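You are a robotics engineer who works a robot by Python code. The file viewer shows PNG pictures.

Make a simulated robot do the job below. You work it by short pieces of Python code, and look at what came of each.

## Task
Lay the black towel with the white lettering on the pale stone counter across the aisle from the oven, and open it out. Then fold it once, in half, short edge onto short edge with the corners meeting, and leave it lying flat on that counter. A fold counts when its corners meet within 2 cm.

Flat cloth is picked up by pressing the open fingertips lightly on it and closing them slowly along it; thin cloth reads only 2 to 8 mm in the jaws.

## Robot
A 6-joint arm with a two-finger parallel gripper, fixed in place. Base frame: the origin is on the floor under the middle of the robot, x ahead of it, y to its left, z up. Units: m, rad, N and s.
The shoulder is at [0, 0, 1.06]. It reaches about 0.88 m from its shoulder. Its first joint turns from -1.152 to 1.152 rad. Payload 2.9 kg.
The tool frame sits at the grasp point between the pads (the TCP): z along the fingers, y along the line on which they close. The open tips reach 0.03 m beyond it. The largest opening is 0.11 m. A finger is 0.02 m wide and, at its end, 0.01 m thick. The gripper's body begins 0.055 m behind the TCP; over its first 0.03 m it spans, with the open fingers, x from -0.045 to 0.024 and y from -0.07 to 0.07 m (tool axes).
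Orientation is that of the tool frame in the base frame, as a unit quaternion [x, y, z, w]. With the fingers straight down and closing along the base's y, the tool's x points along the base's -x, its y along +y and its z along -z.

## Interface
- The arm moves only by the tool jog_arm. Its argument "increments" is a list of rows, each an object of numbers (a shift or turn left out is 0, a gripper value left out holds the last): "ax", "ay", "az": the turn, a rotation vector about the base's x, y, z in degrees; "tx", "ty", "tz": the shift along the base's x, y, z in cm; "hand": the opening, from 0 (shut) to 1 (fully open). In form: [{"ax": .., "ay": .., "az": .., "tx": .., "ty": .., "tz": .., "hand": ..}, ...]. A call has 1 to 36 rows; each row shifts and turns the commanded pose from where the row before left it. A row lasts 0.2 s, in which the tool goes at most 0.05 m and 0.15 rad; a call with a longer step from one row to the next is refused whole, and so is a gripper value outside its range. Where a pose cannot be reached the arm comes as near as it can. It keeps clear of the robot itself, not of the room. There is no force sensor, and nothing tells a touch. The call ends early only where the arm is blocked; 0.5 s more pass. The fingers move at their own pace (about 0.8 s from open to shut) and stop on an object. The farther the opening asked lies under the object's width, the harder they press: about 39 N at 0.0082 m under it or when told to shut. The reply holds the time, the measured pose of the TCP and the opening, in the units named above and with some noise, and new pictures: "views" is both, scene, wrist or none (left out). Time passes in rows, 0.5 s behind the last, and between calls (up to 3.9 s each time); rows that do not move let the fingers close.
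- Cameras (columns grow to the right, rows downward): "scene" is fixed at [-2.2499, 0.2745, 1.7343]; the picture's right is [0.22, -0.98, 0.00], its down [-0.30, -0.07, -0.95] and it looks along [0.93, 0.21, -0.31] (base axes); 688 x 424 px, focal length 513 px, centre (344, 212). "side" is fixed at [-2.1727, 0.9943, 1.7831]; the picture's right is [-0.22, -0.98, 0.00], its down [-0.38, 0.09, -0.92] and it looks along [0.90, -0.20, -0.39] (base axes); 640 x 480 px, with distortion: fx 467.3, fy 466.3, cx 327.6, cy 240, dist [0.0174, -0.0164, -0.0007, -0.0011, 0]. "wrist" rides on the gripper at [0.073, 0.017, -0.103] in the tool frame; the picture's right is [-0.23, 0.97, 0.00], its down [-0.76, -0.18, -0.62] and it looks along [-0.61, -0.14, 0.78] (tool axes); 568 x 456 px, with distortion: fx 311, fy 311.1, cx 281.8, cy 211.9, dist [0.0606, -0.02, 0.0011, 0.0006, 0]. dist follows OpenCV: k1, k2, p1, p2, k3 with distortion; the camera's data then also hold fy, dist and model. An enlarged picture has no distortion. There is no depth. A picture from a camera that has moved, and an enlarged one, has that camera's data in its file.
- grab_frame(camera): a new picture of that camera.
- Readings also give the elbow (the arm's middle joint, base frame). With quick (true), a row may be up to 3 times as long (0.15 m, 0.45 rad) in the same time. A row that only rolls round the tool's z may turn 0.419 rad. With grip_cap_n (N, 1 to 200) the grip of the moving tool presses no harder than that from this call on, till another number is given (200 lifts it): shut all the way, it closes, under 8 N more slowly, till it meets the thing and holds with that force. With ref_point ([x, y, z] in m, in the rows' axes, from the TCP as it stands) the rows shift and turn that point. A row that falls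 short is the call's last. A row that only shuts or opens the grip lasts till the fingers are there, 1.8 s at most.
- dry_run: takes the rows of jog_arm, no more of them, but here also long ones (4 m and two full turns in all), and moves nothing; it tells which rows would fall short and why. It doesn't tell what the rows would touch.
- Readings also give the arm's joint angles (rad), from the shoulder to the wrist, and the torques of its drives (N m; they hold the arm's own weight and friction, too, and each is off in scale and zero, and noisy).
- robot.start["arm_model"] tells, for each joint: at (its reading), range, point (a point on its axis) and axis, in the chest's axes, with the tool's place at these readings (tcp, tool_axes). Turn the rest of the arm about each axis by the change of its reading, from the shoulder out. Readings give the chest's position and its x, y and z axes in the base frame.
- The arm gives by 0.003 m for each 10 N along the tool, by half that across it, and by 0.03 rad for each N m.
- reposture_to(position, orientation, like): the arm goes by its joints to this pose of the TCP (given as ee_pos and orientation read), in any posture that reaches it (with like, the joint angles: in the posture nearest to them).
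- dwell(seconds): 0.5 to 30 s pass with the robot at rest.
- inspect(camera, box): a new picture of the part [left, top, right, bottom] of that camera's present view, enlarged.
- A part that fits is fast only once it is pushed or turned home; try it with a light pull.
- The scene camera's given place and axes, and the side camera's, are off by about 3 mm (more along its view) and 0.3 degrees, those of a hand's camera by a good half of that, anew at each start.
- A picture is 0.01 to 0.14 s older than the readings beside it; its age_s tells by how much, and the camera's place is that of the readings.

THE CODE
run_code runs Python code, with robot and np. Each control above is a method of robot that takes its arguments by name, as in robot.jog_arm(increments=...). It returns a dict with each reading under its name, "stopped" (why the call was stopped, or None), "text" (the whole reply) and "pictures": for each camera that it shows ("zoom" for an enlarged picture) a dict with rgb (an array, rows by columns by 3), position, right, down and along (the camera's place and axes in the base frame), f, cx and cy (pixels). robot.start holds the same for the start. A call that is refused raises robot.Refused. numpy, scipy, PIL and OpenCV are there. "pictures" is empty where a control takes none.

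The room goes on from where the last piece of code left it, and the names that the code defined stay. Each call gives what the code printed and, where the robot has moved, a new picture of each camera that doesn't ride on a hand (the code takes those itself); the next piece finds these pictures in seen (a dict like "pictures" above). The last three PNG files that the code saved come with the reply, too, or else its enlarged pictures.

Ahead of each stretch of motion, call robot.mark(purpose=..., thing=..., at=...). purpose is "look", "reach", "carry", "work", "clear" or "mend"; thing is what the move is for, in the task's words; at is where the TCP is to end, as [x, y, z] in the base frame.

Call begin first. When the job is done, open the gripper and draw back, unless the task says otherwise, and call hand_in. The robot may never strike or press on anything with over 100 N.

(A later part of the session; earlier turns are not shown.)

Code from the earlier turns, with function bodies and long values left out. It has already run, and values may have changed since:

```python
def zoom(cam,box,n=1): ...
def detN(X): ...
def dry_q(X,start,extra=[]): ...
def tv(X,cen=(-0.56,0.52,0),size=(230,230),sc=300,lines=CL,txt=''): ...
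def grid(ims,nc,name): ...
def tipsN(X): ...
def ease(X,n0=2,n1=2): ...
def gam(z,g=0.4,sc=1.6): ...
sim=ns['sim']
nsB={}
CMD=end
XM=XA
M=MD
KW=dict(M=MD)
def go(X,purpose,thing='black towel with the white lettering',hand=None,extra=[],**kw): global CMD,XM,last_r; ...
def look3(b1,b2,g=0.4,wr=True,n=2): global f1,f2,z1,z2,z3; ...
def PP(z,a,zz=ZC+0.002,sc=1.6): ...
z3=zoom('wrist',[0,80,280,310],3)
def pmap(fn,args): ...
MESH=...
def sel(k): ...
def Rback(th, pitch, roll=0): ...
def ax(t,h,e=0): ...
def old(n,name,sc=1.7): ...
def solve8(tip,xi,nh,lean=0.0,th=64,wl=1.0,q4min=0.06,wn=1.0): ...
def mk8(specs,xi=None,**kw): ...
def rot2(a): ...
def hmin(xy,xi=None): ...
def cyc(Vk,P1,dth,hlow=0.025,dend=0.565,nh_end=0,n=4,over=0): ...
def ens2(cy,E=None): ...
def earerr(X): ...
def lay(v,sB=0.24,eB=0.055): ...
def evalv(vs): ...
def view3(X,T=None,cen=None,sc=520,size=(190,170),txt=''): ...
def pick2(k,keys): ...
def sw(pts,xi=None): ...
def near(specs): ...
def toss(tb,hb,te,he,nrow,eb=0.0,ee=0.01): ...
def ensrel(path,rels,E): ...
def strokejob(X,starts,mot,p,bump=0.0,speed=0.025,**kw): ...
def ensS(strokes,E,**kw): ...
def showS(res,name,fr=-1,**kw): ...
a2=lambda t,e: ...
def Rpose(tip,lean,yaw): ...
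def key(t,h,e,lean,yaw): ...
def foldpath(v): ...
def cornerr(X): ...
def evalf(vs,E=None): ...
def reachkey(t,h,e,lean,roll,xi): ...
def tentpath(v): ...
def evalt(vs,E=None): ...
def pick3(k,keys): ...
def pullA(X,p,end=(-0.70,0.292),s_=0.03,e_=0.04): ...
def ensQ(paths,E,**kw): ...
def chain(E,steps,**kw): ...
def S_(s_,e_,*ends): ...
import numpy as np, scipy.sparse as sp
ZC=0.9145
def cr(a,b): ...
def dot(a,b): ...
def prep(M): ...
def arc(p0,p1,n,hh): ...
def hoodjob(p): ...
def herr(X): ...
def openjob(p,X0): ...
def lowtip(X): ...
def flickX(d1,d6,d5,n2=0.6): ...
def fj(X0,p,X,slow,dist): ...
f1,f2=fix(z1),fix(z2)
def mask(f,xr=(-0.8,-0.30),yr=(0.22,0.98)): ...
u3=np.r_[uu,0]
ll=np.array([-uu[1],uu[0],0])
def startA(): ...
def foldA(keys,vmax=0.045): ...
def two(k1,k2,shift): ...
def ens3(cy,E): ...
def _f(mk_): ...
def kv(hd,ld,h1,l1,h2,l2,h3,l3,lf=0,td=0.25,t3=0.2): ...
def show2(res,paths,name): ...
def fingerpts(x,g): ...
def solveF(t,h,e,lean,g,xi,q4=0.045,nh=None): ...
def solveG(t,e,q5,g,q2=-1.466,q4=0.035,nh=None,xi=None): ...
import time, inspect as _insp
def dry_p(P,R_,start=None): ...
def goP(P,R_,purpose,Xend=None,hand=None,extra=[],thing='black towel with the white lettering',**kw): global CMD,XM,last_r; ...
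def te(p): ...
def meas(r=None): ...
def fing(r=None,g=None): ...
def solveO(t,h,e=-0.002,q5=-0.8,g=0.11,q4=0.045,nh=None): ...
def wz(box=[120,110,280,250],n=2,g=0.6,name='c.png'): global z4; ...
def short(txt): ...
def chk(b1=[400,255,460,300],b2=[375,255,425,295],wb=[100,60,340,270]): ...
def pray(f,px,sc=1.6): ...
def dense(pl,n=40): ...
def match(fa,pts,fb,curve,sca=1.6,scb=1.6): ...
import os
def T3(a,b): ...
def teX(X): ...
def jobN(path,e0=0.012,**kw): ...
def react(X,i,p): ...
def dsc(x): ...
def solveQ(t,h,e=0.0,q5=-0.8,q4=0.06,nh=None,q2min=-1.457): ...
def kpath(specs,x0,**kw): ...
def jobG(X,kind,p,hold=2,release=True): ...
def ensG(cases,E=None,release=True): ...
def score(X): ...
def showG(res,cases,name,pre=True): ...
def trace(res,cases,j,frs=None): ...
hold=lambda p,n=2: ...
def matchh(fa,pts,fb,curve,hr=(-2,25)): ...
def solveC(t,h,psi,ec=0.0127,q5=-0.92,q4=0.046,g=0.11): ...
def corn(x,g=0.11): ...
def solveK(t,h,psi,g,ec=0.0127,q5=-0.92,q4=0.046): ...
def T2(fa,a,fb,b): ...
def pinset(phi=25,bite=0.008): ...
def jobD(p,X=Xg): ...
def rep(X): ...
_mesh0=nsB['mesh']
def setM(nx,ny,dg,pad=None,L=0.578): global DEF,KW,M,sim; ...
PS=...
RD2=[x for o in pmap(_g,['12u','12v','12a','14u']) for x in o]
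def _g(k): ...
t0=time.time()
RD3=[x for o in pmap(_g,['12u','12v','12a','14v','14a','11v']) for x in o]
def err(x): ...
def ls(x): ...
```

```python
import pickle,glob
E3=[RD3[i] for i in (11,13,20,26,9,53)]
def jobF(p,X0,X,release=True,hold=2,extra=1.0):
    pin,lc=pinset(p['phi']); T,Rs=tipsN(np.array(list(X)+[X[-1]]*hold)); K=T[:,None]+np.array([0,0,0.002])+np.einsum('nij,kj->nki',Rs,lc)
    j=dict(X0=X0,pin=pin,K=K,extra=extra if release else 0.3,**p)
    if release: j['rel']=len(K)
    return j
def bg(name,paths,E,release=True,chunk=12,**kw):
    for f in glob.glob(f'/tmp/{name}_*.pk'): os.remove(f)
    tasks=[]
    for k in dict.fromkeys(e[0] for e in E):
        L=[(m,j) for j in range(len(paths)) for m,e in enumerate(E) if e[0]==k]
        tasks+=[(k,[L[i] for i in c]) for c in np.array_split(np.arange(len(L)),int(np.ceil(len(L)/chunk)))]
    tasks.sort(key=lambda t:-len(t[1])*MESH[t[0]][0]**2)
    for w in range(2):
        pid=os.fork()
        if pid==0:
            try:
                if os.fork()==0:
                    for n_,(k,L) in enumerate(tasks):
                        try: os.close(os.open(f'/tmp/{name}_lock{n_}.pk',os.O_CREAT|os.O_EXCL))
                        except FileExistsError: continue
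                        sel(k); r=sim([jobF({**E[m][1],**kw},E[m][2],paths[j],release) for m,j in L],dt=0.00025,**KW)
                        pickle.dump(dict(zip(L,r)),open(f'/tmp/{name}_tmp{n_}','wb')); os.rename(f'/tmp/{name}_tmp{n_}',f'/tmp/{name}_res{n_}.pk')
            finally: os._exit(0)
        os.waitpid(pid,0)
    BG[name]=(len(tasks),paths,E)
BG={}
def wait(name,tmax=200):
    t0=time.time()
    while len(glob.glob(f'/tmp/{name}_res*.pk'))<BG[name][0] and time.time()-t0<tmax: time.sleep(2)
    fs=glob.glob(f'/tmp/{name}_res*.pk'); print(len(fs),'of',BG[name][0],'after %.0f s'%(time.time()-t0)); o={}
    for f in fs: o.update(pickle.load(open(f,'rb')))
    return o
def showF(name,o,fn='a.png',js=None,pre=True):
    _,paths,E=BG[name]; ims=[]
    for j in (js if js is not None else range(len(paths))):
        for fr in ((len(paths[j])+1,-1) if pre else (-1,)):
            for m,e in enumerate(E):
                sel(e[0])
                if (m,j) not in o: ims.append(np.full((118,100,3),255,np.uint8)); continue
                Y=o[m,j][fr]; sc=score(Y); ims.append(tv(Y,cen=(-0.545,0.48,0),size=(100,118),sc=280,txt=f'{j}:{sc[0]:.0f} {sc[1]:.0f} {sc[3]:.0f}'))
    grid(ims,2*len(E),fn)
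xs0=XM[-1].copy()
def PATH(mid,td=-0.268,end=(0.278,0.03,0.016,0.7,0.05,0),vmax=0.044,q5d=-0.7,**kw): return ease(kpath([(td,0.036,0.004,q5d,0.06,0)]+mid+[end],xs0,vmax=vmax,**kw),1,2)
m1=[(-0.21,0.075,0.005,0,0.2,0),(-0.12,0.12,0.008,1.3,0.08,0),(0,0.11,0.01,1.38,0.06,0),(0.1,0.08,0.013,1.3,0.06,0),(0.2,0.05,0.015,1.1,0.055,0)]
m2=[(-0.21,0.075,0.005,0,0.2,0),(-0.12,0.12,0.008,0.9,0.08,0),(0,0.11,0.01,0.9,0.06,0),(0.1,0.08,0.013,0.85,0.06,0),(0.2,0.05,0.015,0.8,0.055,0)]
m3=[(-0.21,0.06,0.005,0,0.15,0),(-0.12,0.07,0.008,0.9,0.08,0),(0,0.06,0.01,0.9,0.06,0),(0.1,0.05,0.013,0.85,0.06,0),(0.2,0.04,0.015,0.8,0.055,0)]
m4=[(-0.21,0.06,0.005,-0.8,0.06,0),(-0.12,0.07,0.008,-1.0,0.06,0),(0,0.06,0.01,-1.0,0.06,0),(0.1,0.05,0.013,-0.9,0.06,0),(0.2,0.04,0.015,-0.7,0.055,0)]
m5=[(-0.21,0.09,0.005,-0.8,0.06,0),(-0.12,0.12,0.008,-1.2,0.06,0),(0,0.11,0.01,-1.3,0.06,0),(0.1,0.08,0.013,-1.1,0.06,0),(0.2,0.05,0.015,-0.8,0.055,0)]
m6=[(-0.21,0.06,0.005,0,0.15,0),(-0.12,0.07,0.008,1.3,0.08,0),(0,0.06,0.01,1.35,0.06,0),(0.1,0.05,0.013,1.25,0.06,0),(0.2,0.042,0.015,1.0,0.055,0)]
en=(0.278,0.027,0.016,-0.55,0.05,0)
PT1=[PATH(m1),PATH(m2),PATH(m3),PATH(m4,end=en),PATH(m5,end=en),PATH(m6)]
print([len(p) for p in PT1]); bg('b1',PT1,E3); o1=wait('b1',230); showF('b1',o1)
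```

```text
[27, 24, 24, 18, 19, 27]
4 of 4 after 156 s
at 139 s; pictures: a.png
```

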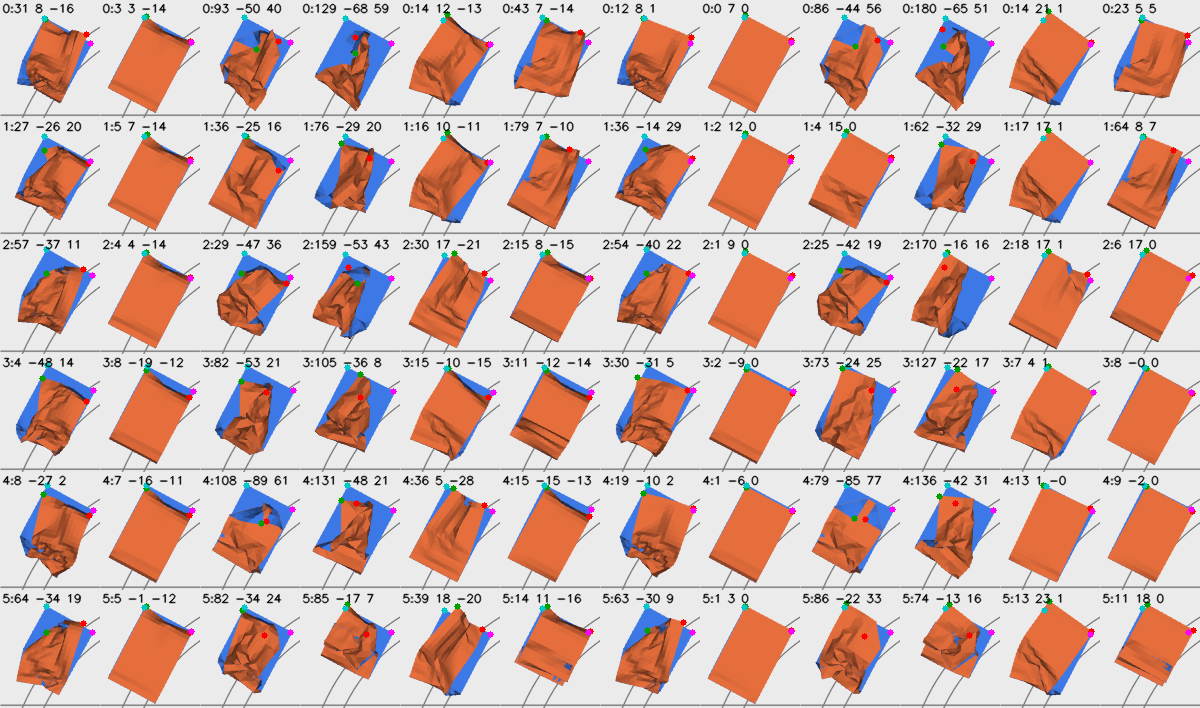

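```python
def _g(k):
    sel(k); base=[dict(cb=0.024,kc=1,ks=1,nl=1,mu=0.65,mucc=0.65,phi=25)]
    x=sim([jobD(p) for p in base],dt=0.00025,**KW)[0][-1]; b=base[0]
    jobs=[];ps=[]
    for cb in (0.015,0.019,0.023):
        for kc,ks in ((1,0.003),(1,0.01),(1,0.03),(1,0.1),(0.03,1),(0.1,1),(0.3,0.1)):
            p={**b,'cb':cb,'kc':kc,'ks':ks}; j=jobD(p); j.update(X0=x,K=j['K'][-2:].copy(),extra=1.5); j['K'][0]=j['K'][1]; jobs.append(j); ps.append(p)
    return [(k,p,x[-1]) for p,x in zip(ps,sim(jobs,dt=0.00025,**KW))]
t0=time.time(); RD4=[x for o in pmap(_g,['12u','12v','12a','11v']) for x in o]; print(time.time()-t0)
for n_,(k,p,x) in enumerate(RD4):
    sel(k)
    if err(x)<80 or k=='12v': print(n_,k,p['cb'],p['kc'],p['ks'],rep(x),'err %.0f'%err(x))
```

```text
60.82381725311279
15 12u 0.023 1 0.01 A2 [-197.  -81.   -1.] A1 [-188.   90.    1.] sagO -19 sagI [-116.   90.  -38.] B 371 err 66
16 12u 0.023 1 0.03 A2 [-198.  -85.    9.] A1 [-202.   82.   -7.] sagO -11 sagI [-104.   95.  -25.] B 371 err 55
17 12u 0.023 1 0.1 A2 [-198.  -87.   18.] A1 [-205.   84.   -1.] sagO -6 sagI [-106.   97.  -16.] B 371 err 50
19 12u 0.023 0.1 1 A2 [-199.  -87.   18.] A1 [-202.   95.   19.] sagO -5 sagI [-107.   96.  -13.] B 371 err 38
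20 12u 0.023 0.3 0.1 A2 [-198.  -86.   11.] A1 [-206.   81.   -6.] sagO -10 sagI [-107.   96.  -18.] B 371 err 48
21 12v 0.015 1 0.003 A2 [-190.  -57.  -32.] A1 [-186.   80.  -15.] sagO -38 sagI [-112.   84.  -47.] B 371 err 151
22 12v 0.015 1 0.01 A2 [-181.  -39.  -40.] A1 [-187.   93.    8.] sagO -40 sagI [-118.   90.  -35.] B 371 err 137
23 12v 0.015 1 0.03 A2 [-183.  -38.  -40.] A1 [-188.   97.   26.] sagO -40 sagI [-105.   96.  -23.] B 371 err 114
24 12v 0.015 1 0.1 A2 [-191.  -53.  -32.] A1 [-182.   98.   39.] sagO -32 sagI [-107.   97.  -16.] B 371 err 91
25 12v 0.015 0.03 1 A2 [-180.  -28.  -43.] A1 [-185.   97.   28.] sagO -43 sagI [-105.   96.  -22.] B 371 err 127
26 12v 0.015 0.1 1 A2 [-193.  -50.  -33.] A1 [-185.   98.   38.] sagO -33 sagI [-107.   98.  -15.] B 371 err 93
27 12v 0.015 0.3 0.1 A2 [-183.  -32.  -42.] A1 [-188.   97.   26.] sagO -42 sagI [-105.   96.  -22.] B 371 err 121
28 12v 0.019 1 0.003 A2 [-191.  -69.  -19.] A1 [-190.   83.  -12.] sagO -34 sagI [-114.   90.  -42.] B 371 err 120
29 12v 0.019 1 0.01 A2 [-198.  -64.  -24.] A1 [-189.   95.   15.] sagO -24 sagI [-102.   96.  -29.] B 371 err 77
30 12v 0.019 1 0.03 A2 [-196.  -59.  -27.] A1 [-188.   98.   27.] sagO -27 sagI [-105.   97.  -22.] B 371 err 73
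31 12v 0.019 1 0.1 A2 [-201.  -67.  -17.] A1 [-189.   98.   38.] sagO -17 sagI [-90. 100. -13.] B 371 err 56
32 12v 0.019 0.03 1 A2 [-203.  -67.  -20.] A1 [-187.   98.   28.] sagO -20 sagI [-105.   98.  -21.] B 371 err 55
33 12v 0.019 0.1 1 A2 [-205.  -76.   -6.] A1 [-189.   98.   38.] sagO -12 sagI [-89. 100. -12.] B 371 err 37
34 12v 0.019 0.3 0.1 A2 [-201.  -65.  -20.] A1 [-188.   98.   27.] sagO -20 sagI [-105.   98.  -21.] B 371 err 57
35 12v 0.023 1 0.003 A2 [-192.  -70.  -18.] A1 [-191.   87.   -5.] sagO -32 sagI [-116.   93.  -38.] B 371 err 107
36 12v 0.023 1 0.01 A2 [-198.  -79.   -6.] A1 [-191.   95.   15.] sagO -21 sagI [-103.   97.  -27.] B 371 err 50
37 12v 0.023 1 0.03 A2 [-200.  -84.    6.] A1 [-191.   98.   27.] sagO -13 sagI [-105.   99.  -19.] B 371 err 18
38 12v 0.023 1 0.1 A2 [-200.  -86.   13.] A1 [-191.   98.   38.] sagO -9 sagI [-90. 101. -12.] B 371 err 30
39 12v 0.023 0.03 1 A2 [-203.  -78.   -6.] A1 [-191.   98.   28.] sagO -15 sagI [-88. 100. -18.] B 371 err 30
40 12v 0.023 0.1 1 A2 [-201.  -85.    9.] A1 [-191.   98.   38.] sagO -10 sagI [-89. 101. -11.] B 371 err 28
41 12v 0.023 0.3 0.1 A2 [-201.  -85.    9.] A1 [-191.   98.   28.] sagO -11 sagI [-88. 100. -18.] B 371 err 18
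51 12a 0.019 1 0.03 A2 [-202.  -80.   -2.] A1 [-202.   71.  -17.] sagO -15 sagI [-122.   93.  -26.] B 371 err 74
52 12a 0.019 1 0.1 A2 [-203.  -84.    7.] A1 [-205.   74.  -12.] sagO -10 sagI [-107.   96.  -18.] B 371 err 50
53 12a 0.019 0.03 1 A2 [-203.  -82.    3.] A1 [-202.   62.  -23.] sagO -11 sagI [-202.   62.  -23.] B 371 err 71
54 12a 0.019 0.1 1 A2 [-202.  -85.   10.] A1 [-205.   70.  -15.] sagO -9 sagI [-205.   70.  -15.] B 371 err 57
57 12a 0.023 1 0.01 A2 [-196.  -81.   -1.] A1 [-192.   89.   -0.] sagO -21 sagI [-117.   91.  -37.] B 371 err 68
58 12a 0.023 1 0.03 A2 [-200.  -84.    7.] A1 [-199.   93.   13.] sagO -12 sagI [-105.   97.  -23.] B 371 err 32
59 12a 0.023 1 0.1 A2 [-199.  -87.   14.] A1 [-196.   97.   30.] sagO -8 sagI [-90. 100. -14.] B 371 err 25
60 12a 0.023 0.03 1 A2 [-202.  -84.    7.] A1 [-200.   96.   21.] sagO -10 sagI [-107.   95.  -14.] B 371 err 23
61 12a 0.023 0.1 1 A2 [-201.  -86.   14.] A1 [-196.   98.   32.] sagO -7 sagI [-108.   98.  -10.] B 371 err 31
62 12a 0.023 0.3 0.1 A2 [-200.  -85.   11.] A1 [-198.   96.   22.] sagO -10 sagI [-106.   98.  -17.] B 371 err 22
66 11v 0.015 1 0.1 A2 [-203.  -64.  -14.] A1 [-178.   98.   43.] sagO -14 sagI [-95.  97. -16.] B 368 err 56
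68 11v 0.015 0.1 1 A2 [-205.  -63.  -15.] A1 [-179.   98.   43.] sagO -15 sagI [-95.  98. -15.] B 368 err 61
71 11v 0.019 1 0.01 A2 [-203.  -64.  -16.] A1 [-188.   96.   18.] sagO -18 sagI [-110.   95.  -30.] B 368 err 64
72 11v 0.019 1 0.03 A2 [-203.  -62.  -15.] A1 [-185.   98.   32.] sagO -15 sagI [-93.  97. -22.] B 368 err 53
73 11v 0.019 1 0.1 A2 [-207.  -76.    3.] A1 [-186.   99.   42.] sagO -9 sagI [-95.  99. -14.] B 368 err 33
74 11v 0.019 0.03 1 A2 [-207.  -69.   -9.] A1 [-186.   98.   33.] sagO -15 sagI [-93.  98. -21.] B 368 err 44
75 11v 0.019 0.1 1 A2 [-208.  -75.    1.] A1 [-187.   99.   43.] sagO -9 sagI [-95.  99. -13.] B 368 err 37
76 11v 0.019 0.3 0.1 A2 [-207.  -75.   -0.] A1 [-186.   98.   32.] sagO -11 sagI [-93.  98. -21.] B 368 err 31
78 11v 0.023 1 0.01 A2 [-201.  -81.    6.] A1 [-192.   96.   17.] sagO -17 sagI [-110.   96.  -27.] B 368 err 36
79 11v 0.023 1 0.03 A2 [-202.  -85.   15.] A1 [-188.   98.   34.] sagO -10 sagI [-93.  98. -20.] B 368 err 27
80 11v 0.023 1 0.1 A2 [-200.  -87.   22.] A1 [-190.   99.   42.] sagO -7 sagI [-95. 100. -12.] B 368 err 43
81 11v 0.023 0.03 1 A2 [-205.  -81.    7.] A1 [-191.   98.   30.] sagO -12 sagI [-93.  99. -19.] B 368 err 23
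82 11v 0.023 0.1 1 A2 [-200.  -86.   21.] A1 [-190.   99.   43.] sagO -8 sagI [-75. 100. -11.] B 368 err 41
83 11v 0.023 0.3 0.1 A2 [-200.  -86.   20.] A1 [-189.   98.   33.] sagO -9 sagI [-93.  99. -19.] B 368 err 30
at 139 s; pictures: none, as the robot has not moved
```

```python
E4=[RD4[i] for i in (37,60,17,76,31,52)]
bg('b2',PT1,E4); o2=wait('b2',260); showF('b2',o2)
```

```text
4 of 4 after 100 s
at 139 s; pictures: a.png
```

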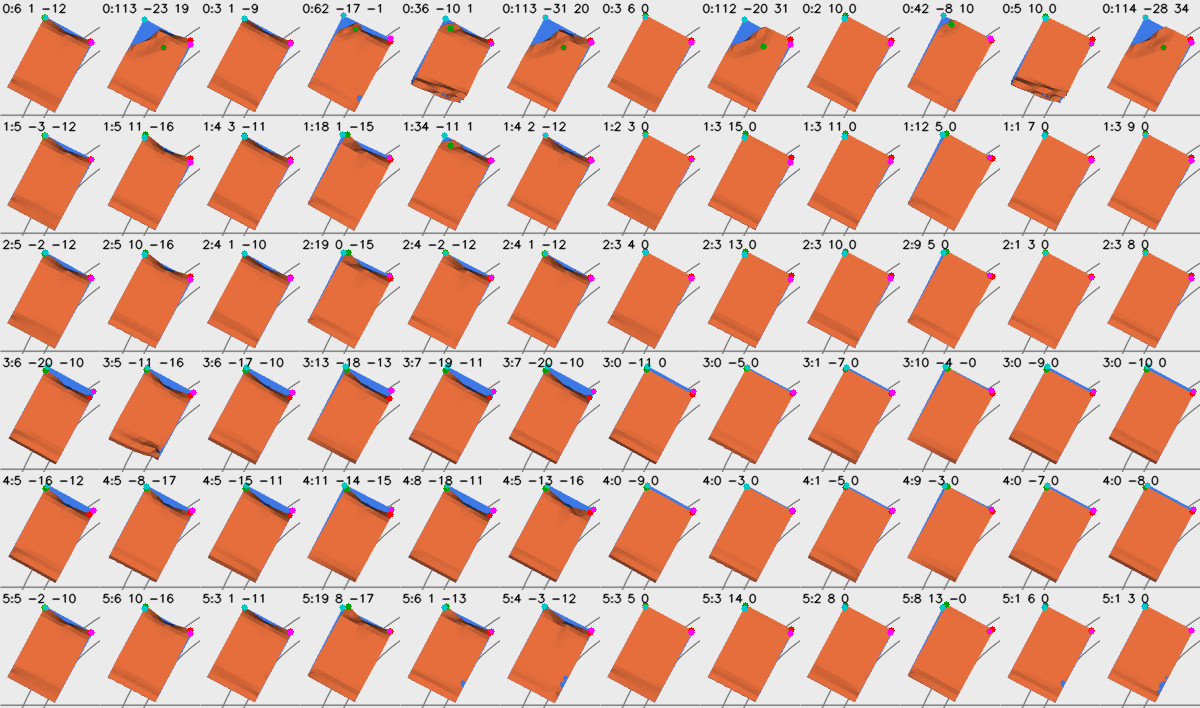

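```python
def mod(e,**kw): return (e[0],{**e[1],**kw},e[2])
E5=[mod(RD4[31],cb=0.016),mod(RD4[52],cb=0.016,ks=0.3,kc=0.3),mod(RD4[17],cb=0.017,kc=0.2,ks=1),mod(RD3[33],cb=0.019,kc=0.1),mod(RD3[40],cb=0.016,kc=0.3,ks=0.5),mod(RD4[75],cb=0.015,kc=0.2)]
def mids(hs,qs,q4=0.06): return [(t_,h_,e_,q,(0.15 if abs(q)<0.3 else q4),0) for t_,h_,e_,q in zip((-0.21,-0.12,0,0.1,0.2),hs,(0.005,0.008,0.01,0.013,0.015),qs)]
enp=(0.278,0.03,0.016,0.7,0.05,0)
PT2=[PT1[2],PT1[3],PT1[4],PATH(mids((0.04,0.04,0.04,0.036,0.032),(-0.75,-0.8,-0.8,-0.75,-0.65)),end=en),PATH(mids((0.07,0.09,0.09,0.07,0.045),(-0.7,-0.7,-0.7,-0.7,-0.6)),end=en),PATH(mids((0.055,0.045,0.04,0.036,0.032),(0,0.9,0.9,0.85,0.8)),end=enp),PATH(mids((0.06,0.07,0.06,0.05,0.04),(-0.8,-1.0,-1.0,-0.9,-0.7)),end=en,vmax=0.025)]
print([len(p) for p in PT2]); bg('b3',PT2,E5); o3=wait('b3',280); showF('b3',o3)
```

```text
[24, 18, 19, 18, 18, 24, 29]
6 of 6 after 130 s
at 139 s; pictures: a.png
```

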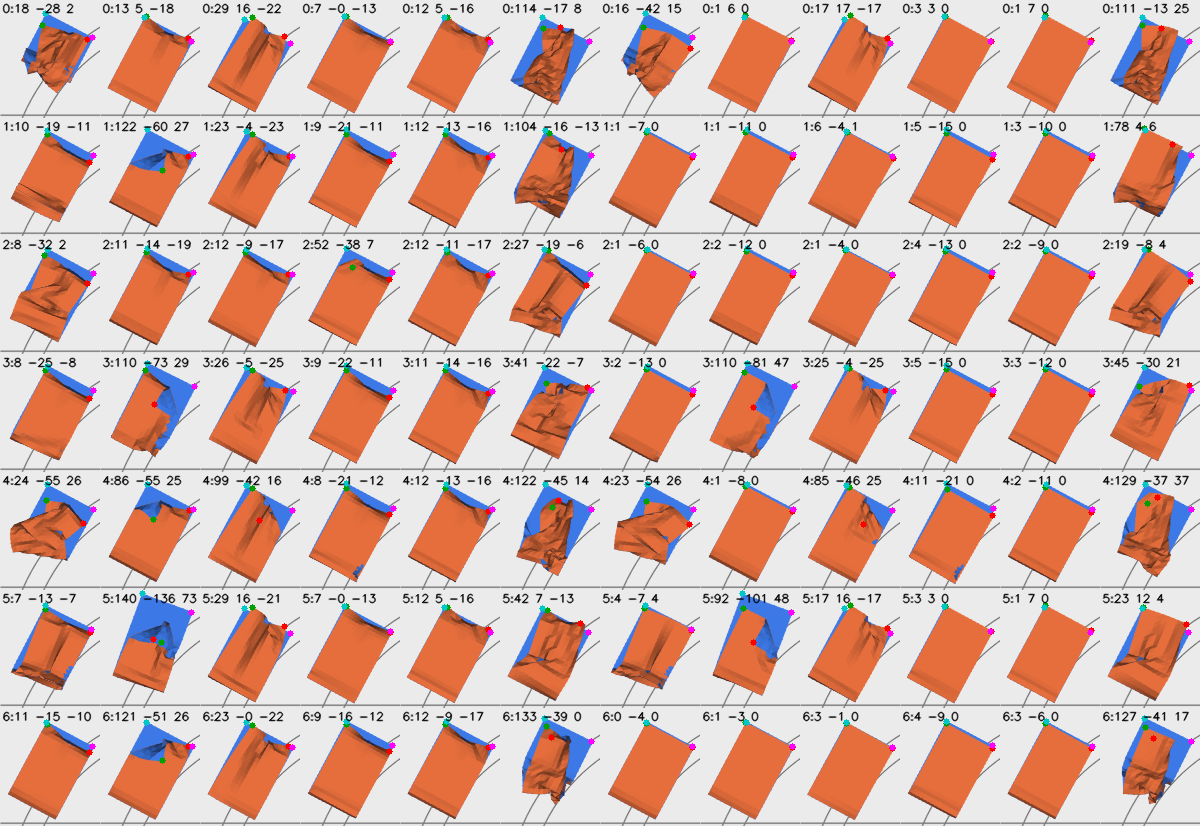

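```python
for nm,o,j in (('b2',o2,4),('b3',o3,2)):
    for m,e in enumerate(BG[nm][2]):
        sel(e[0]); X=o[m,j][-1]; Y=teX(X); Yp=teX(o[m,j][len(BG[nm][1][j])+1]); I=M.I
        print(nm,m,'B',Y[I[-1,0]].round(0),Y[I[-1,-1]].round(0),'A',Y[I[0,0]].round(0),Y[I[0,-1]].round(0),'pre',Yp[I[0,0]].round(0),Yp[I[0,-1]].round(0),'fold t %.0f ymin %.3f hmax %.0f'%(Y[:,0].min(),X[:,1].min(),Y[:,2].max()))
Xf=ease(kpath([(-0.268,0.036,0.004,-0.7,0.06,0)]+m5+[(0.24,0.038,0.016,-0.7,0.052,0)],XM[-1]),1,2)
for x in Xf: print(dsc(x))
print(dry_q(Xf[1:],CMD))
```

```text
b2 0 B [302. 114.   2.] [309. -73.   2.] A [294. 114.   4.] [300. -73.   4.] pre [283. 110.  32.] [296. -73.  16.] fold t 14 ymin 0.300 hmax 22
b2 1 B [300. 113.   2.] [306. -74.   2.] A [297. 113.   4.] [302. -74.   4.] pre [290. 108.  27.] [299. -72.  13.] fold t 16 ymin 0.302 hmax 14
b2 2 B [300. 112.   2.] [306. -75.   2.] A [295. 111.   4.] [300. -76.   4.] pre [281. 110.  36.] [296. -74.  20.] fold t 15 ymin 0.301 hmax 22
b2 3 B [304. 105.   2.] [305. -82.   2.] A [297. 114.   4.] [305. -73.   4.] pre [284. 110.  34.] [298. -73.  23.] fold t 15 ymin 0.302 hmax 14
b2 4 B [303. 113.   2.] [309. -74.   2.] A [296. 113.   4.] [301. -74.   4.] pre [279. 110.  38.] [298. -73.  16.] fold t 15 ymin 0.300 hmax 15
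b2 5 B [305. 112.   2.] [309. -75.   2.] A [296. 112.   4.] [301. -75.   4.] pre [290. 108.  27.] [297. -73.  17.] fold t 16 ymin 0.301 hmax 15
b3 0 B [305. 113.   2.] [309. -74.   2.] A [299. 112.   4.] [303. -75.   4.] pre [266. 109.  37.] [285. -71.   4.] fold t 16 ymin 0.301 hmax 13
b3 1 B [309. 111.   2.] [312. -76.   2.] A [297. 112.   4.] [301. -75.   4.] pre [295. 100.   8.] [298. -73.  15.] fold t 21 ymin 0.305 hmax 17
b3 2 B [301. 112.   2.] [305. -75.   2.] A [297. 111.   4.] [302. -76.   4.] pre [294. 100.   6.] [295. -75.  21.] fold t 13 ymin 0.299 hmax 12
b3 3 B [307. 109.   2.] [310. -78.   2.] A [292. 113.   4.] [298. -74.   4.] pre [281. 110.  33.] [259. -27.   4.] fold t 19 ymin 0.304 hmax 16
b3 4 B [303. 110.   2.] [308. -77.   2.] A [294. 112.   4.] [300. -75.   4.] pre [292.  98.   4.] [298. -68.   4.] fold t 15 ymin 0.302 hmax 15
b3 5 B [299. 106.   2.] [302. -81.   2.] A [277. 116.   4.] [309. -68.   4.] pre [258. 109.  39.] [306. -66.  13.] fold t 26 ymin 0.333 hmax 41
t,e,h [-190.    4.   29.] lean 1 side 19 yaw 0 xel 19 q[ 0.13 -1.44  0.06 -0.78 -1.4  -0.45] det 5.4
t,e,h [-208.    3.   31.] lean 1 side 20 yaw -0 xel 20 q[ 0.1  -1.44  0.06 -0.76 -1.38 -0.41] det 4.9
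t,e,h [-253.    3.   34.] lean -0 side 23 yaw 0 xel 23 q[ 0.04 -1.45  0.06 -0.71 -1.32 -0.3 ] det 3.8
t,e,h [-254.    5.   53.] lean -1 side 23 yaw -0 xel 23 q[ 0.04 -1.42  0.06 -0.72 -1.35 -0.31] det 4.2
t,e,h [-218.    5.   83.] lean -2 side 22 yaw -0 xel 22 q[ 0.09 -1.37  0.06 -0.78 -1.41 -0.43] det 5.5
t,e,h [-187.    3.  103.] lean -1 side 23 yaw 0 xel 23 q[ 0.13 -1.34  0.06 -0.89 -1.41 -0.57] det 6.9
t,e,h [-158.    4.  115.] lean 1 side 25 yaw -0 xel 25 q[ 0.15 -1.32  0.06 -1.04 -1.39 -0.74] det 8.5
t,e,h [-127.    7.  120.] lean 3 side 25 yaw -0 xel 25 q[ 0.17 -1.31  0.06 -1.18 -1.38 -0.9 ] det 9.7
t,e,h [-86.   8. 118.] lean 5 side 24 yaw 1 xel 24 q[ 0.22 -1.31  0.06 -1.25 -1.37 -1.04] det 10.3
t,e,h [-44.   9. 114.] lean 7 side 23 yaw 2 xel 23 q[ 0.28 -1.31  0.06 -1.29 -1.37 -1.14] det 10.6
t,e,h [ -2.  10. 110.] lean 8 side 22 yaw 0 xel 22 q[ 0.34 -1.32  0.06 -1.3  -1.38 -1.18] det 10.7
t,e,h [ 39.  11. 101.] lean 8 side 21 yaw -2 xel 21 q[ 0.41 -1.33  0.06 -1.26 -1.4  -1.17] det 10.7
t,e,h [78. 12. 87.] lean 7 side 19 yaw -1 xel 19 q[ 0.48 -1.35  0.06 -1.16 -1.44 -1.16] det 10.3
t,e,h [118.  13.  75.] lean 7 side 18 yaw 0 xel 18 q[ 0.55 -1.37  0.06 -1.05 -1.45 -1.13] det 9.3
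t,e,h [159.  14.  63.] lean 9 side 17 yaw 0 xel 17 q[ 0.61 -1.39  0.06 -0.93 -1.44 -1.07] det 7.7
t,e,h [199.  15.  50.] lean 10 side 17 yaw -0 xel 17 q[ 0.67 -1.41  0.06 -0.8  -1.41 -0.99] det 5.8
t,e,h [226.  16.  42.] lean 12 side 17 yaw -0 xel 17 q[ 0.71 -1.43  0.05 -0.73 -1.38 -0.95] det 4.5
t,e,h [240.  16.  38.] lean 13 side 17 yaw 0 xel 18 q[ 0.72 -1.43  0.05 -0.7  -1.36 -0.94] det 3.9
every row is in reach
at 139 s; pictures: scene, side
```

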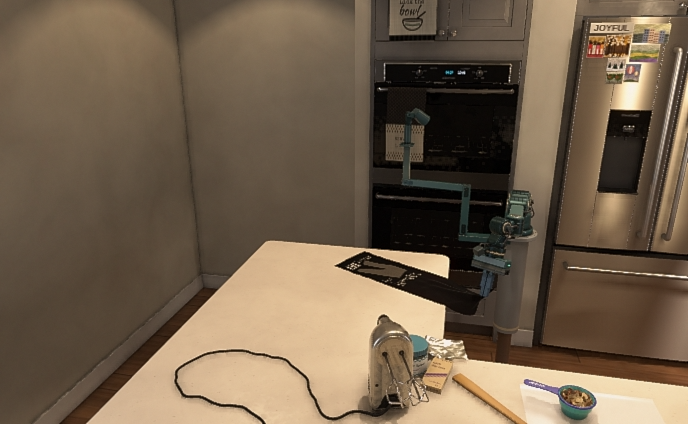

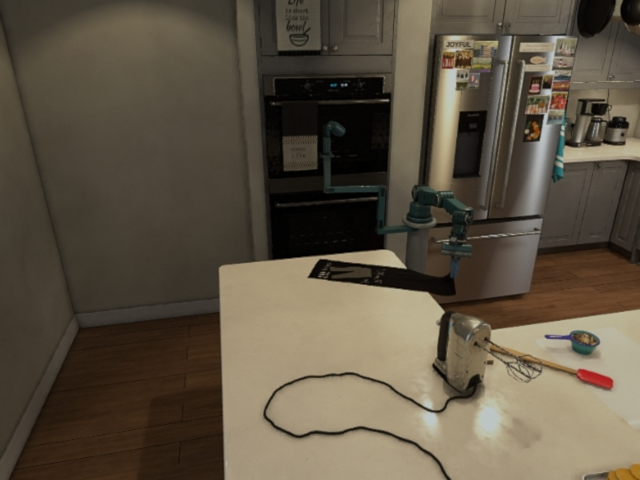

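```python
def FOLD(mid,stop=(0.24,0.038,0.016,-0.7,0.052,0),vmax=0.044):
    a=np.array([XM[-1]]+[solveQ(t_,h_,0.004,q5,0.057) for t_,h_,q5 in [(-0.207,0.030,-0.76),(-0.238,0.033,-0.73),(-0.262,0.036,-0.7),(-0.267,0.045,-0.7)]])
    b=ease(kpath(mid+[stop],a[-1],vmax=vmax),1,2); return np.r_[a,b[1:]]
def FIN(X,t=0.283): return np.r_[X,X[-1:],X[-1:],X[-1:],ease(kpath([(t,0.028,0.016,-0.55,0.05,0)],X[-1],vmax=0.02),1,1)[1:]]
m5b=[(-0.21,0.10,0.005,-0.85,0.06,0),(-0.12,0.135,0.008,-1.25,0.06,0),(0,0.12,0.01,-1.37,0.06,0),(0.1,0.085,0.013,-1.2,0.06,0),(0.2,0.05,0.015,-0.85,0.055,0)]
m5c=[(-0.21,0.08,0.005,-0.85,0.06,0),(-0.12,0.10,0.008,-1.25,0.06,0),(0,0.09,0.01,-1.33,0.06,0),(0.1,0.065,0.013,-1.15,0.06,0),(0.2,0.045,0.015,-0.85,0.055,0)]
FP=[FOLD(m) for m in (m5,m5b,m5c)]; PT3=[FIN(x) for x in FP]; print([len(p) for p in PT3])
E6=E5+[E4[0],E4[1],E4[3],E4[5]]
bg('b4',PT3,E6); o4=wait('b4',280)
def showF2(name,o,fn='a.png'):
    _,paths,E=BG[name]; ims=[]
    for j in range(len(paths)):
        for fr in (len(paths[j])+1,-1):
            for m,e in enumerate(E):
                sel(e[0]); Y=o[m,j][fr]; sc=score(Y); ims.append(tv(Y,cen=(-0.545,0.48,0),size=(110,125),sc=290,txt=f'{j}:{sc[0]:.0f} {sc[1]:.0f} B{sc[2]:.0f}'))
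    grid(ims,len(E),fn)
showF2('b4',o4)
```

```text
[28, 28, 28]
6 of 6 after 141 s
at 139 s; pictures: a.png
```

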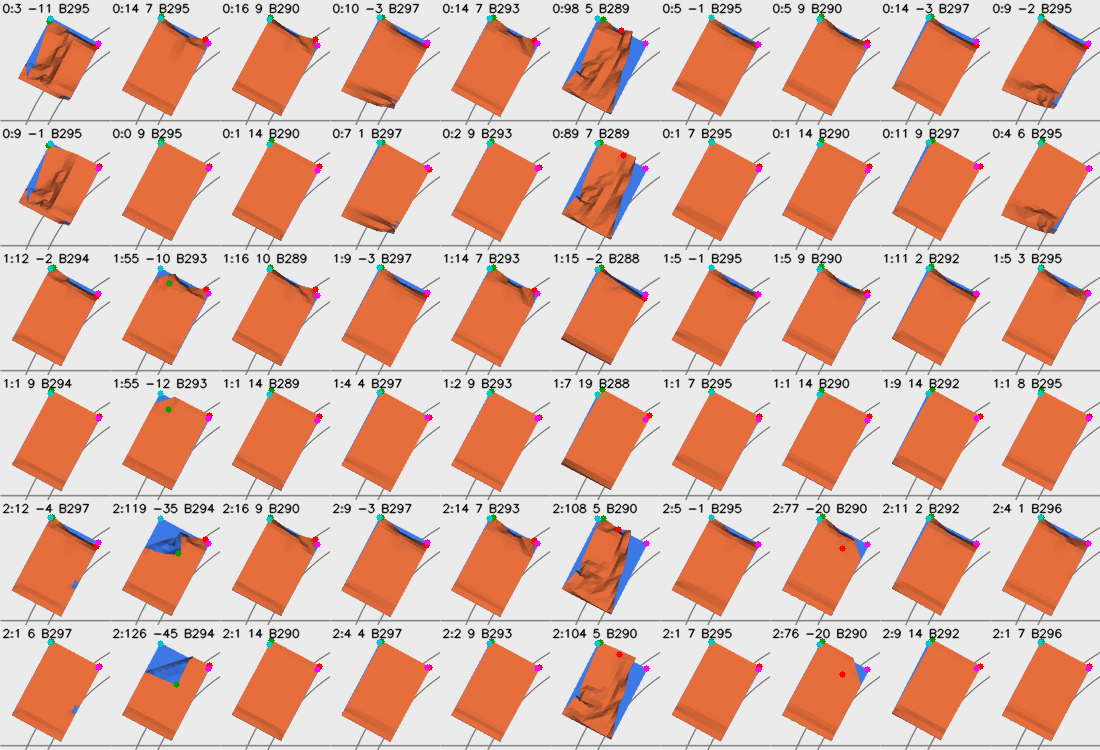

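```python
mm=[tuple((np.array(a)+np.array(b))/2) for a,b in zip(m5,m5b)]
a=np.array([XM[-1]]+[solveQ(t_,h_,0.004,q5,0.057) for t_,h_,q5 in [(-0.206,0.030,-0.76),(-0.236,0.033,-0.73),(-0.259,0.036,-0.7),(-0.264,0.045,-0.7)]])
b=ease(kpath(mm+[(0.24,0.038,0.016,-0.7,0.052,0)],a[-1],vmax=0.044),1,2); Xf=np.r_[a,b[1:]]
t_=dry_q(Xf[1:],CMD); print(len(Xf),t_)
if t_.startswith('every'):
    r=go(Xf,'work'); print((1e3*fing()).round(1)); look3([325,225,465,315],[295,235,425,315])
```

```text
20 every row is in reach
t: 144.1
ee_pos: [-0.5007, 0.5326, 0.9817]
orientation: [0.243, 0.951, 0.141, -0.126]
opening: 0.0018
joint angles: [0.728, -1.426, 0.0, 0.044, -0.668, -1.353, -0.911]
joint torques: [0.46, 18.61, 0.16, 6.05, 0.03, 0.28, 0.02]
elbow: [-0.269, 0.2403, 1.1447]
joints allow a turn about the tool's z of: [3.665, -2.094]
chest position: [-0.0004, 0.0, 1.0611]
chest axes: [[1.0, 0.0, 0.0], [0.0, 1.0, 0.0], [0.0, 0.0, 1.0]]
stopped: None  want [-0.5006  0.5316  0.9804] [ 0.725 -1.433  0.052 -0.7   -1.359 -0.937]
[[239.9  23.8  36.4]
 [239.9   6.7  41.9]
 [233.1  23.3  34.9]
 [241.7  23.9  36.8]
 [241.7   6.8  42.3]]
at 144 s; pictures: scene, side, a.png, b.png, c.png
```

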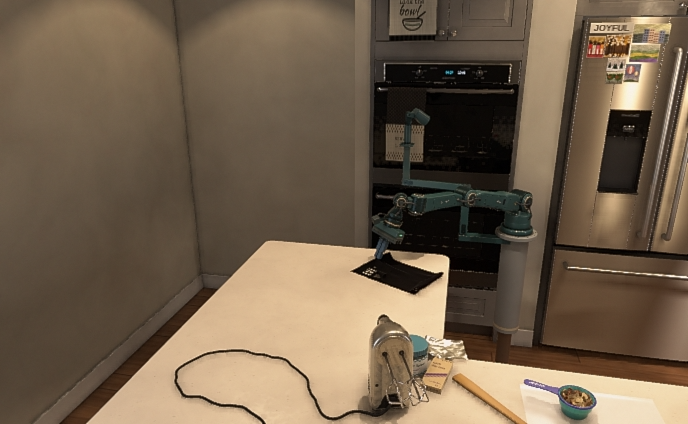

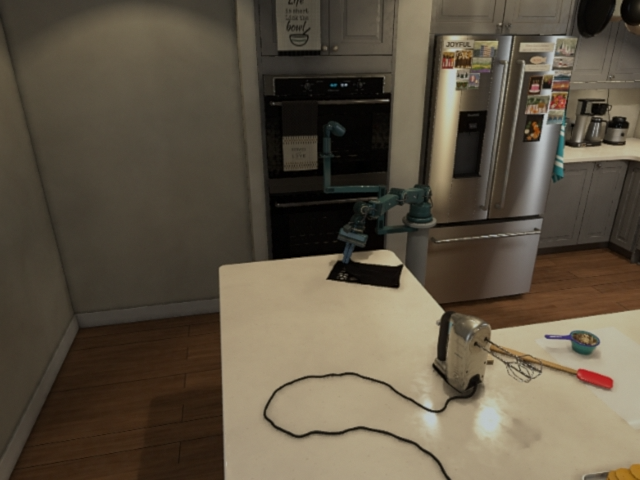

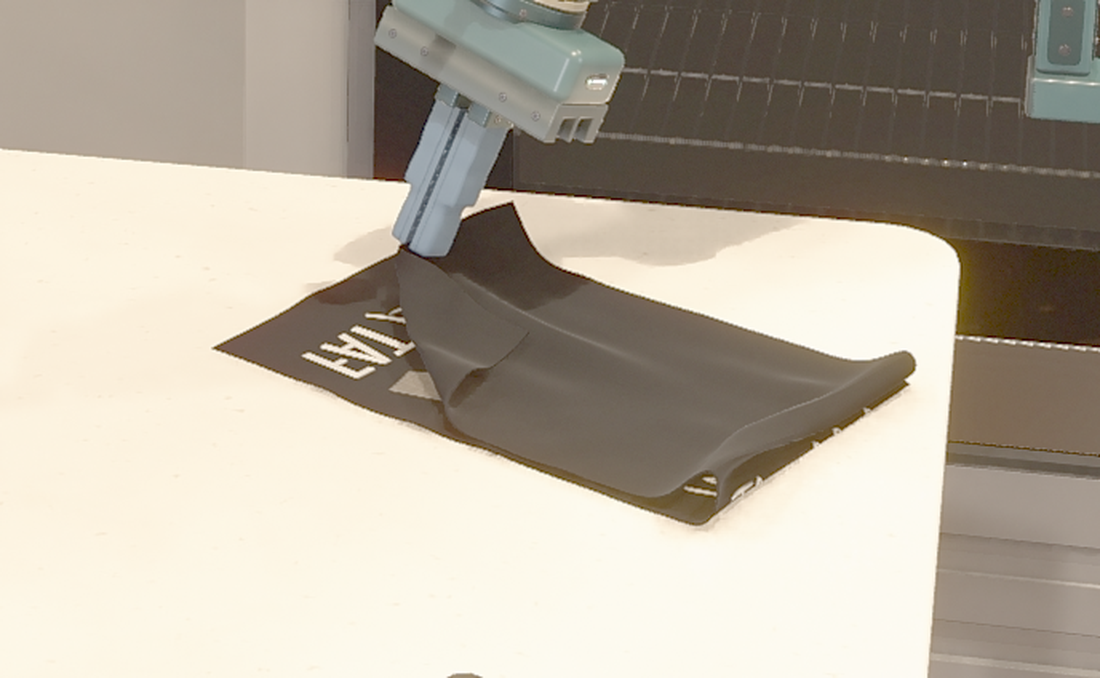

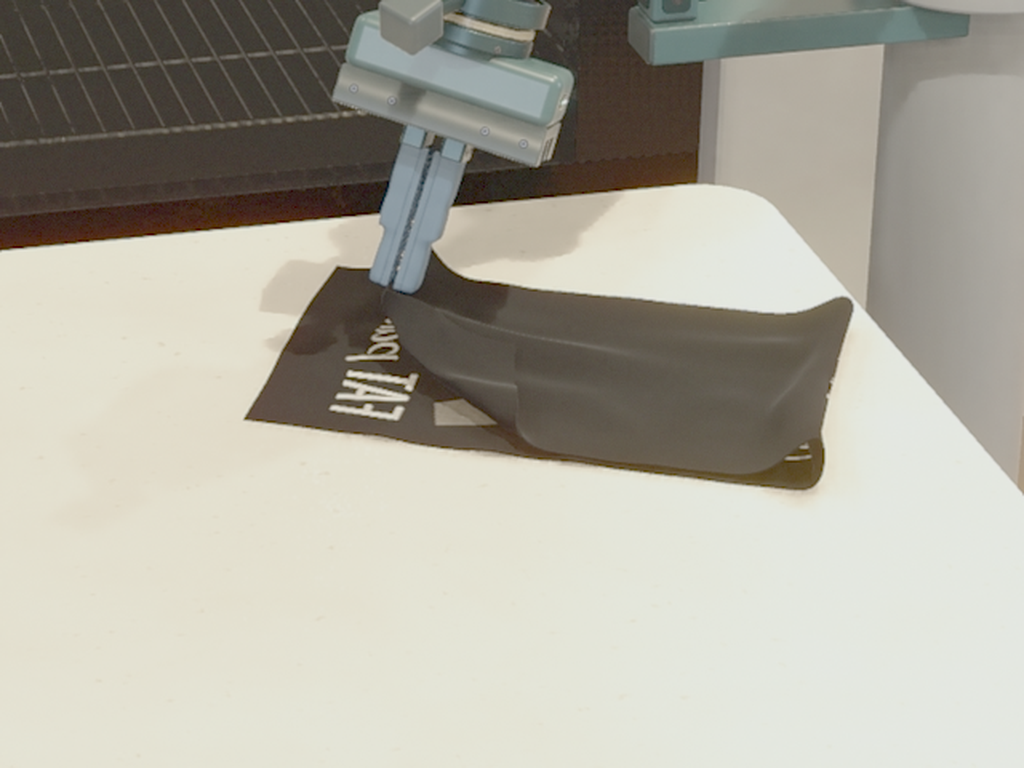

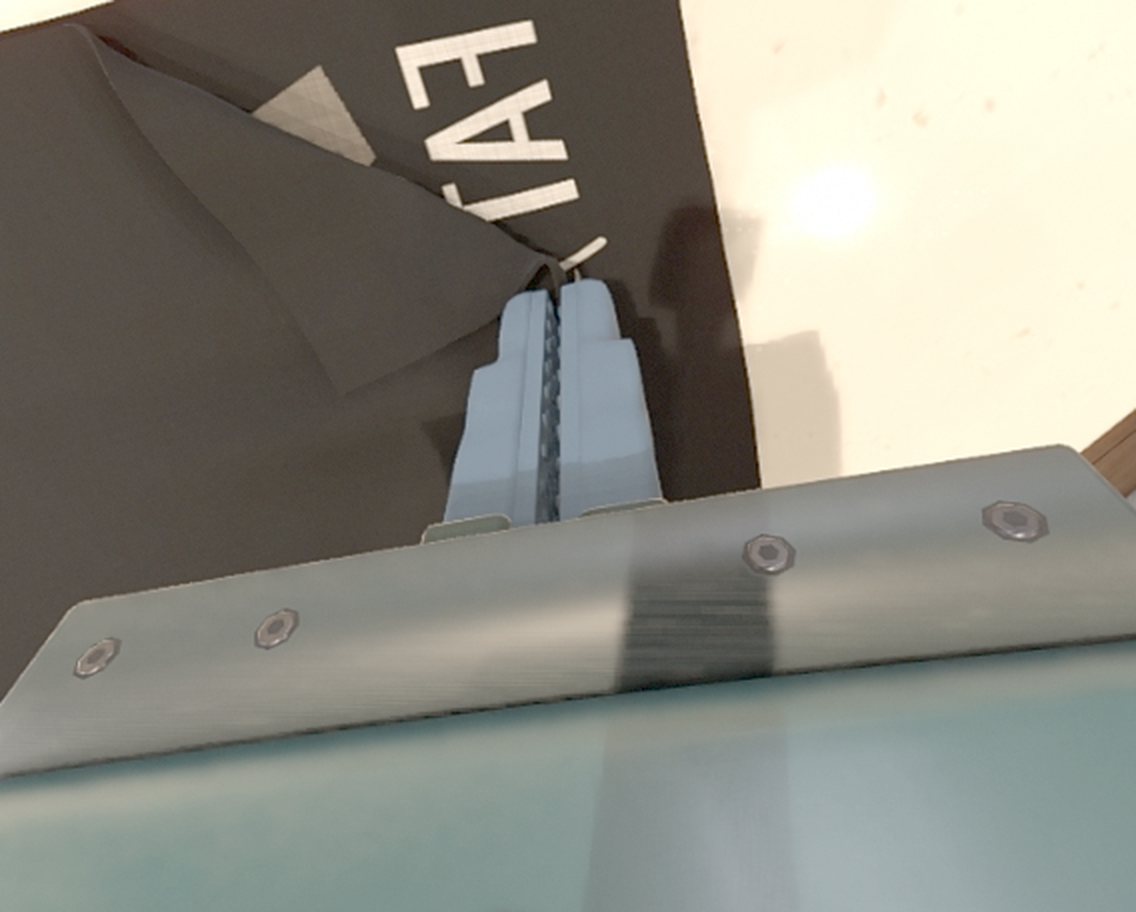

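```python
fS1,fS2,fS3=f1,f2,z3
print('B2',T3((213,348),(244,419)),'A2',T3((528,333),(517,346)),T2(z3,(343*1.6/2,396*1.6/2),f1,(528,333)),'hinge end',T3((447,410),(520,437)),'fold out',T3((703,524),(815,487)),'hump out',T3((712,471),(818,432)),'hump in',T3((908,352),(845,297)))
print('B1',1e3*te(PP(f2,(337,266),ZC+0.001)))
look3([385,262,450,302],[360,255,410,292],wr=False,g=0.35,n=4)
z5=zoom('scene',[355,245,415,290],4); gam(z5,0.35).save('c.png')
```

```text
B2 (array([298.4, -76.8,   0.8]), 0.0003) A2 (array([175.5,  15.7,  11.6]), 0.0003) (array([178.3,  21.1,   9.4]), 0.7) hinge end (array([157.1, -78.3,  10.5]), 0.0014) fold out (array([ 10.4, -88.5,   5.6]), 0.0001) hump out (array([ 11.1, -81.4,  30.2]), 0.0013) hump in (array([ 15.1, 101.8,  17.8]), 0.0002)
B1 [[292.2436 109.1253   1.    ]]
at 144 s; pictures: a.png, b.png, c.png
```

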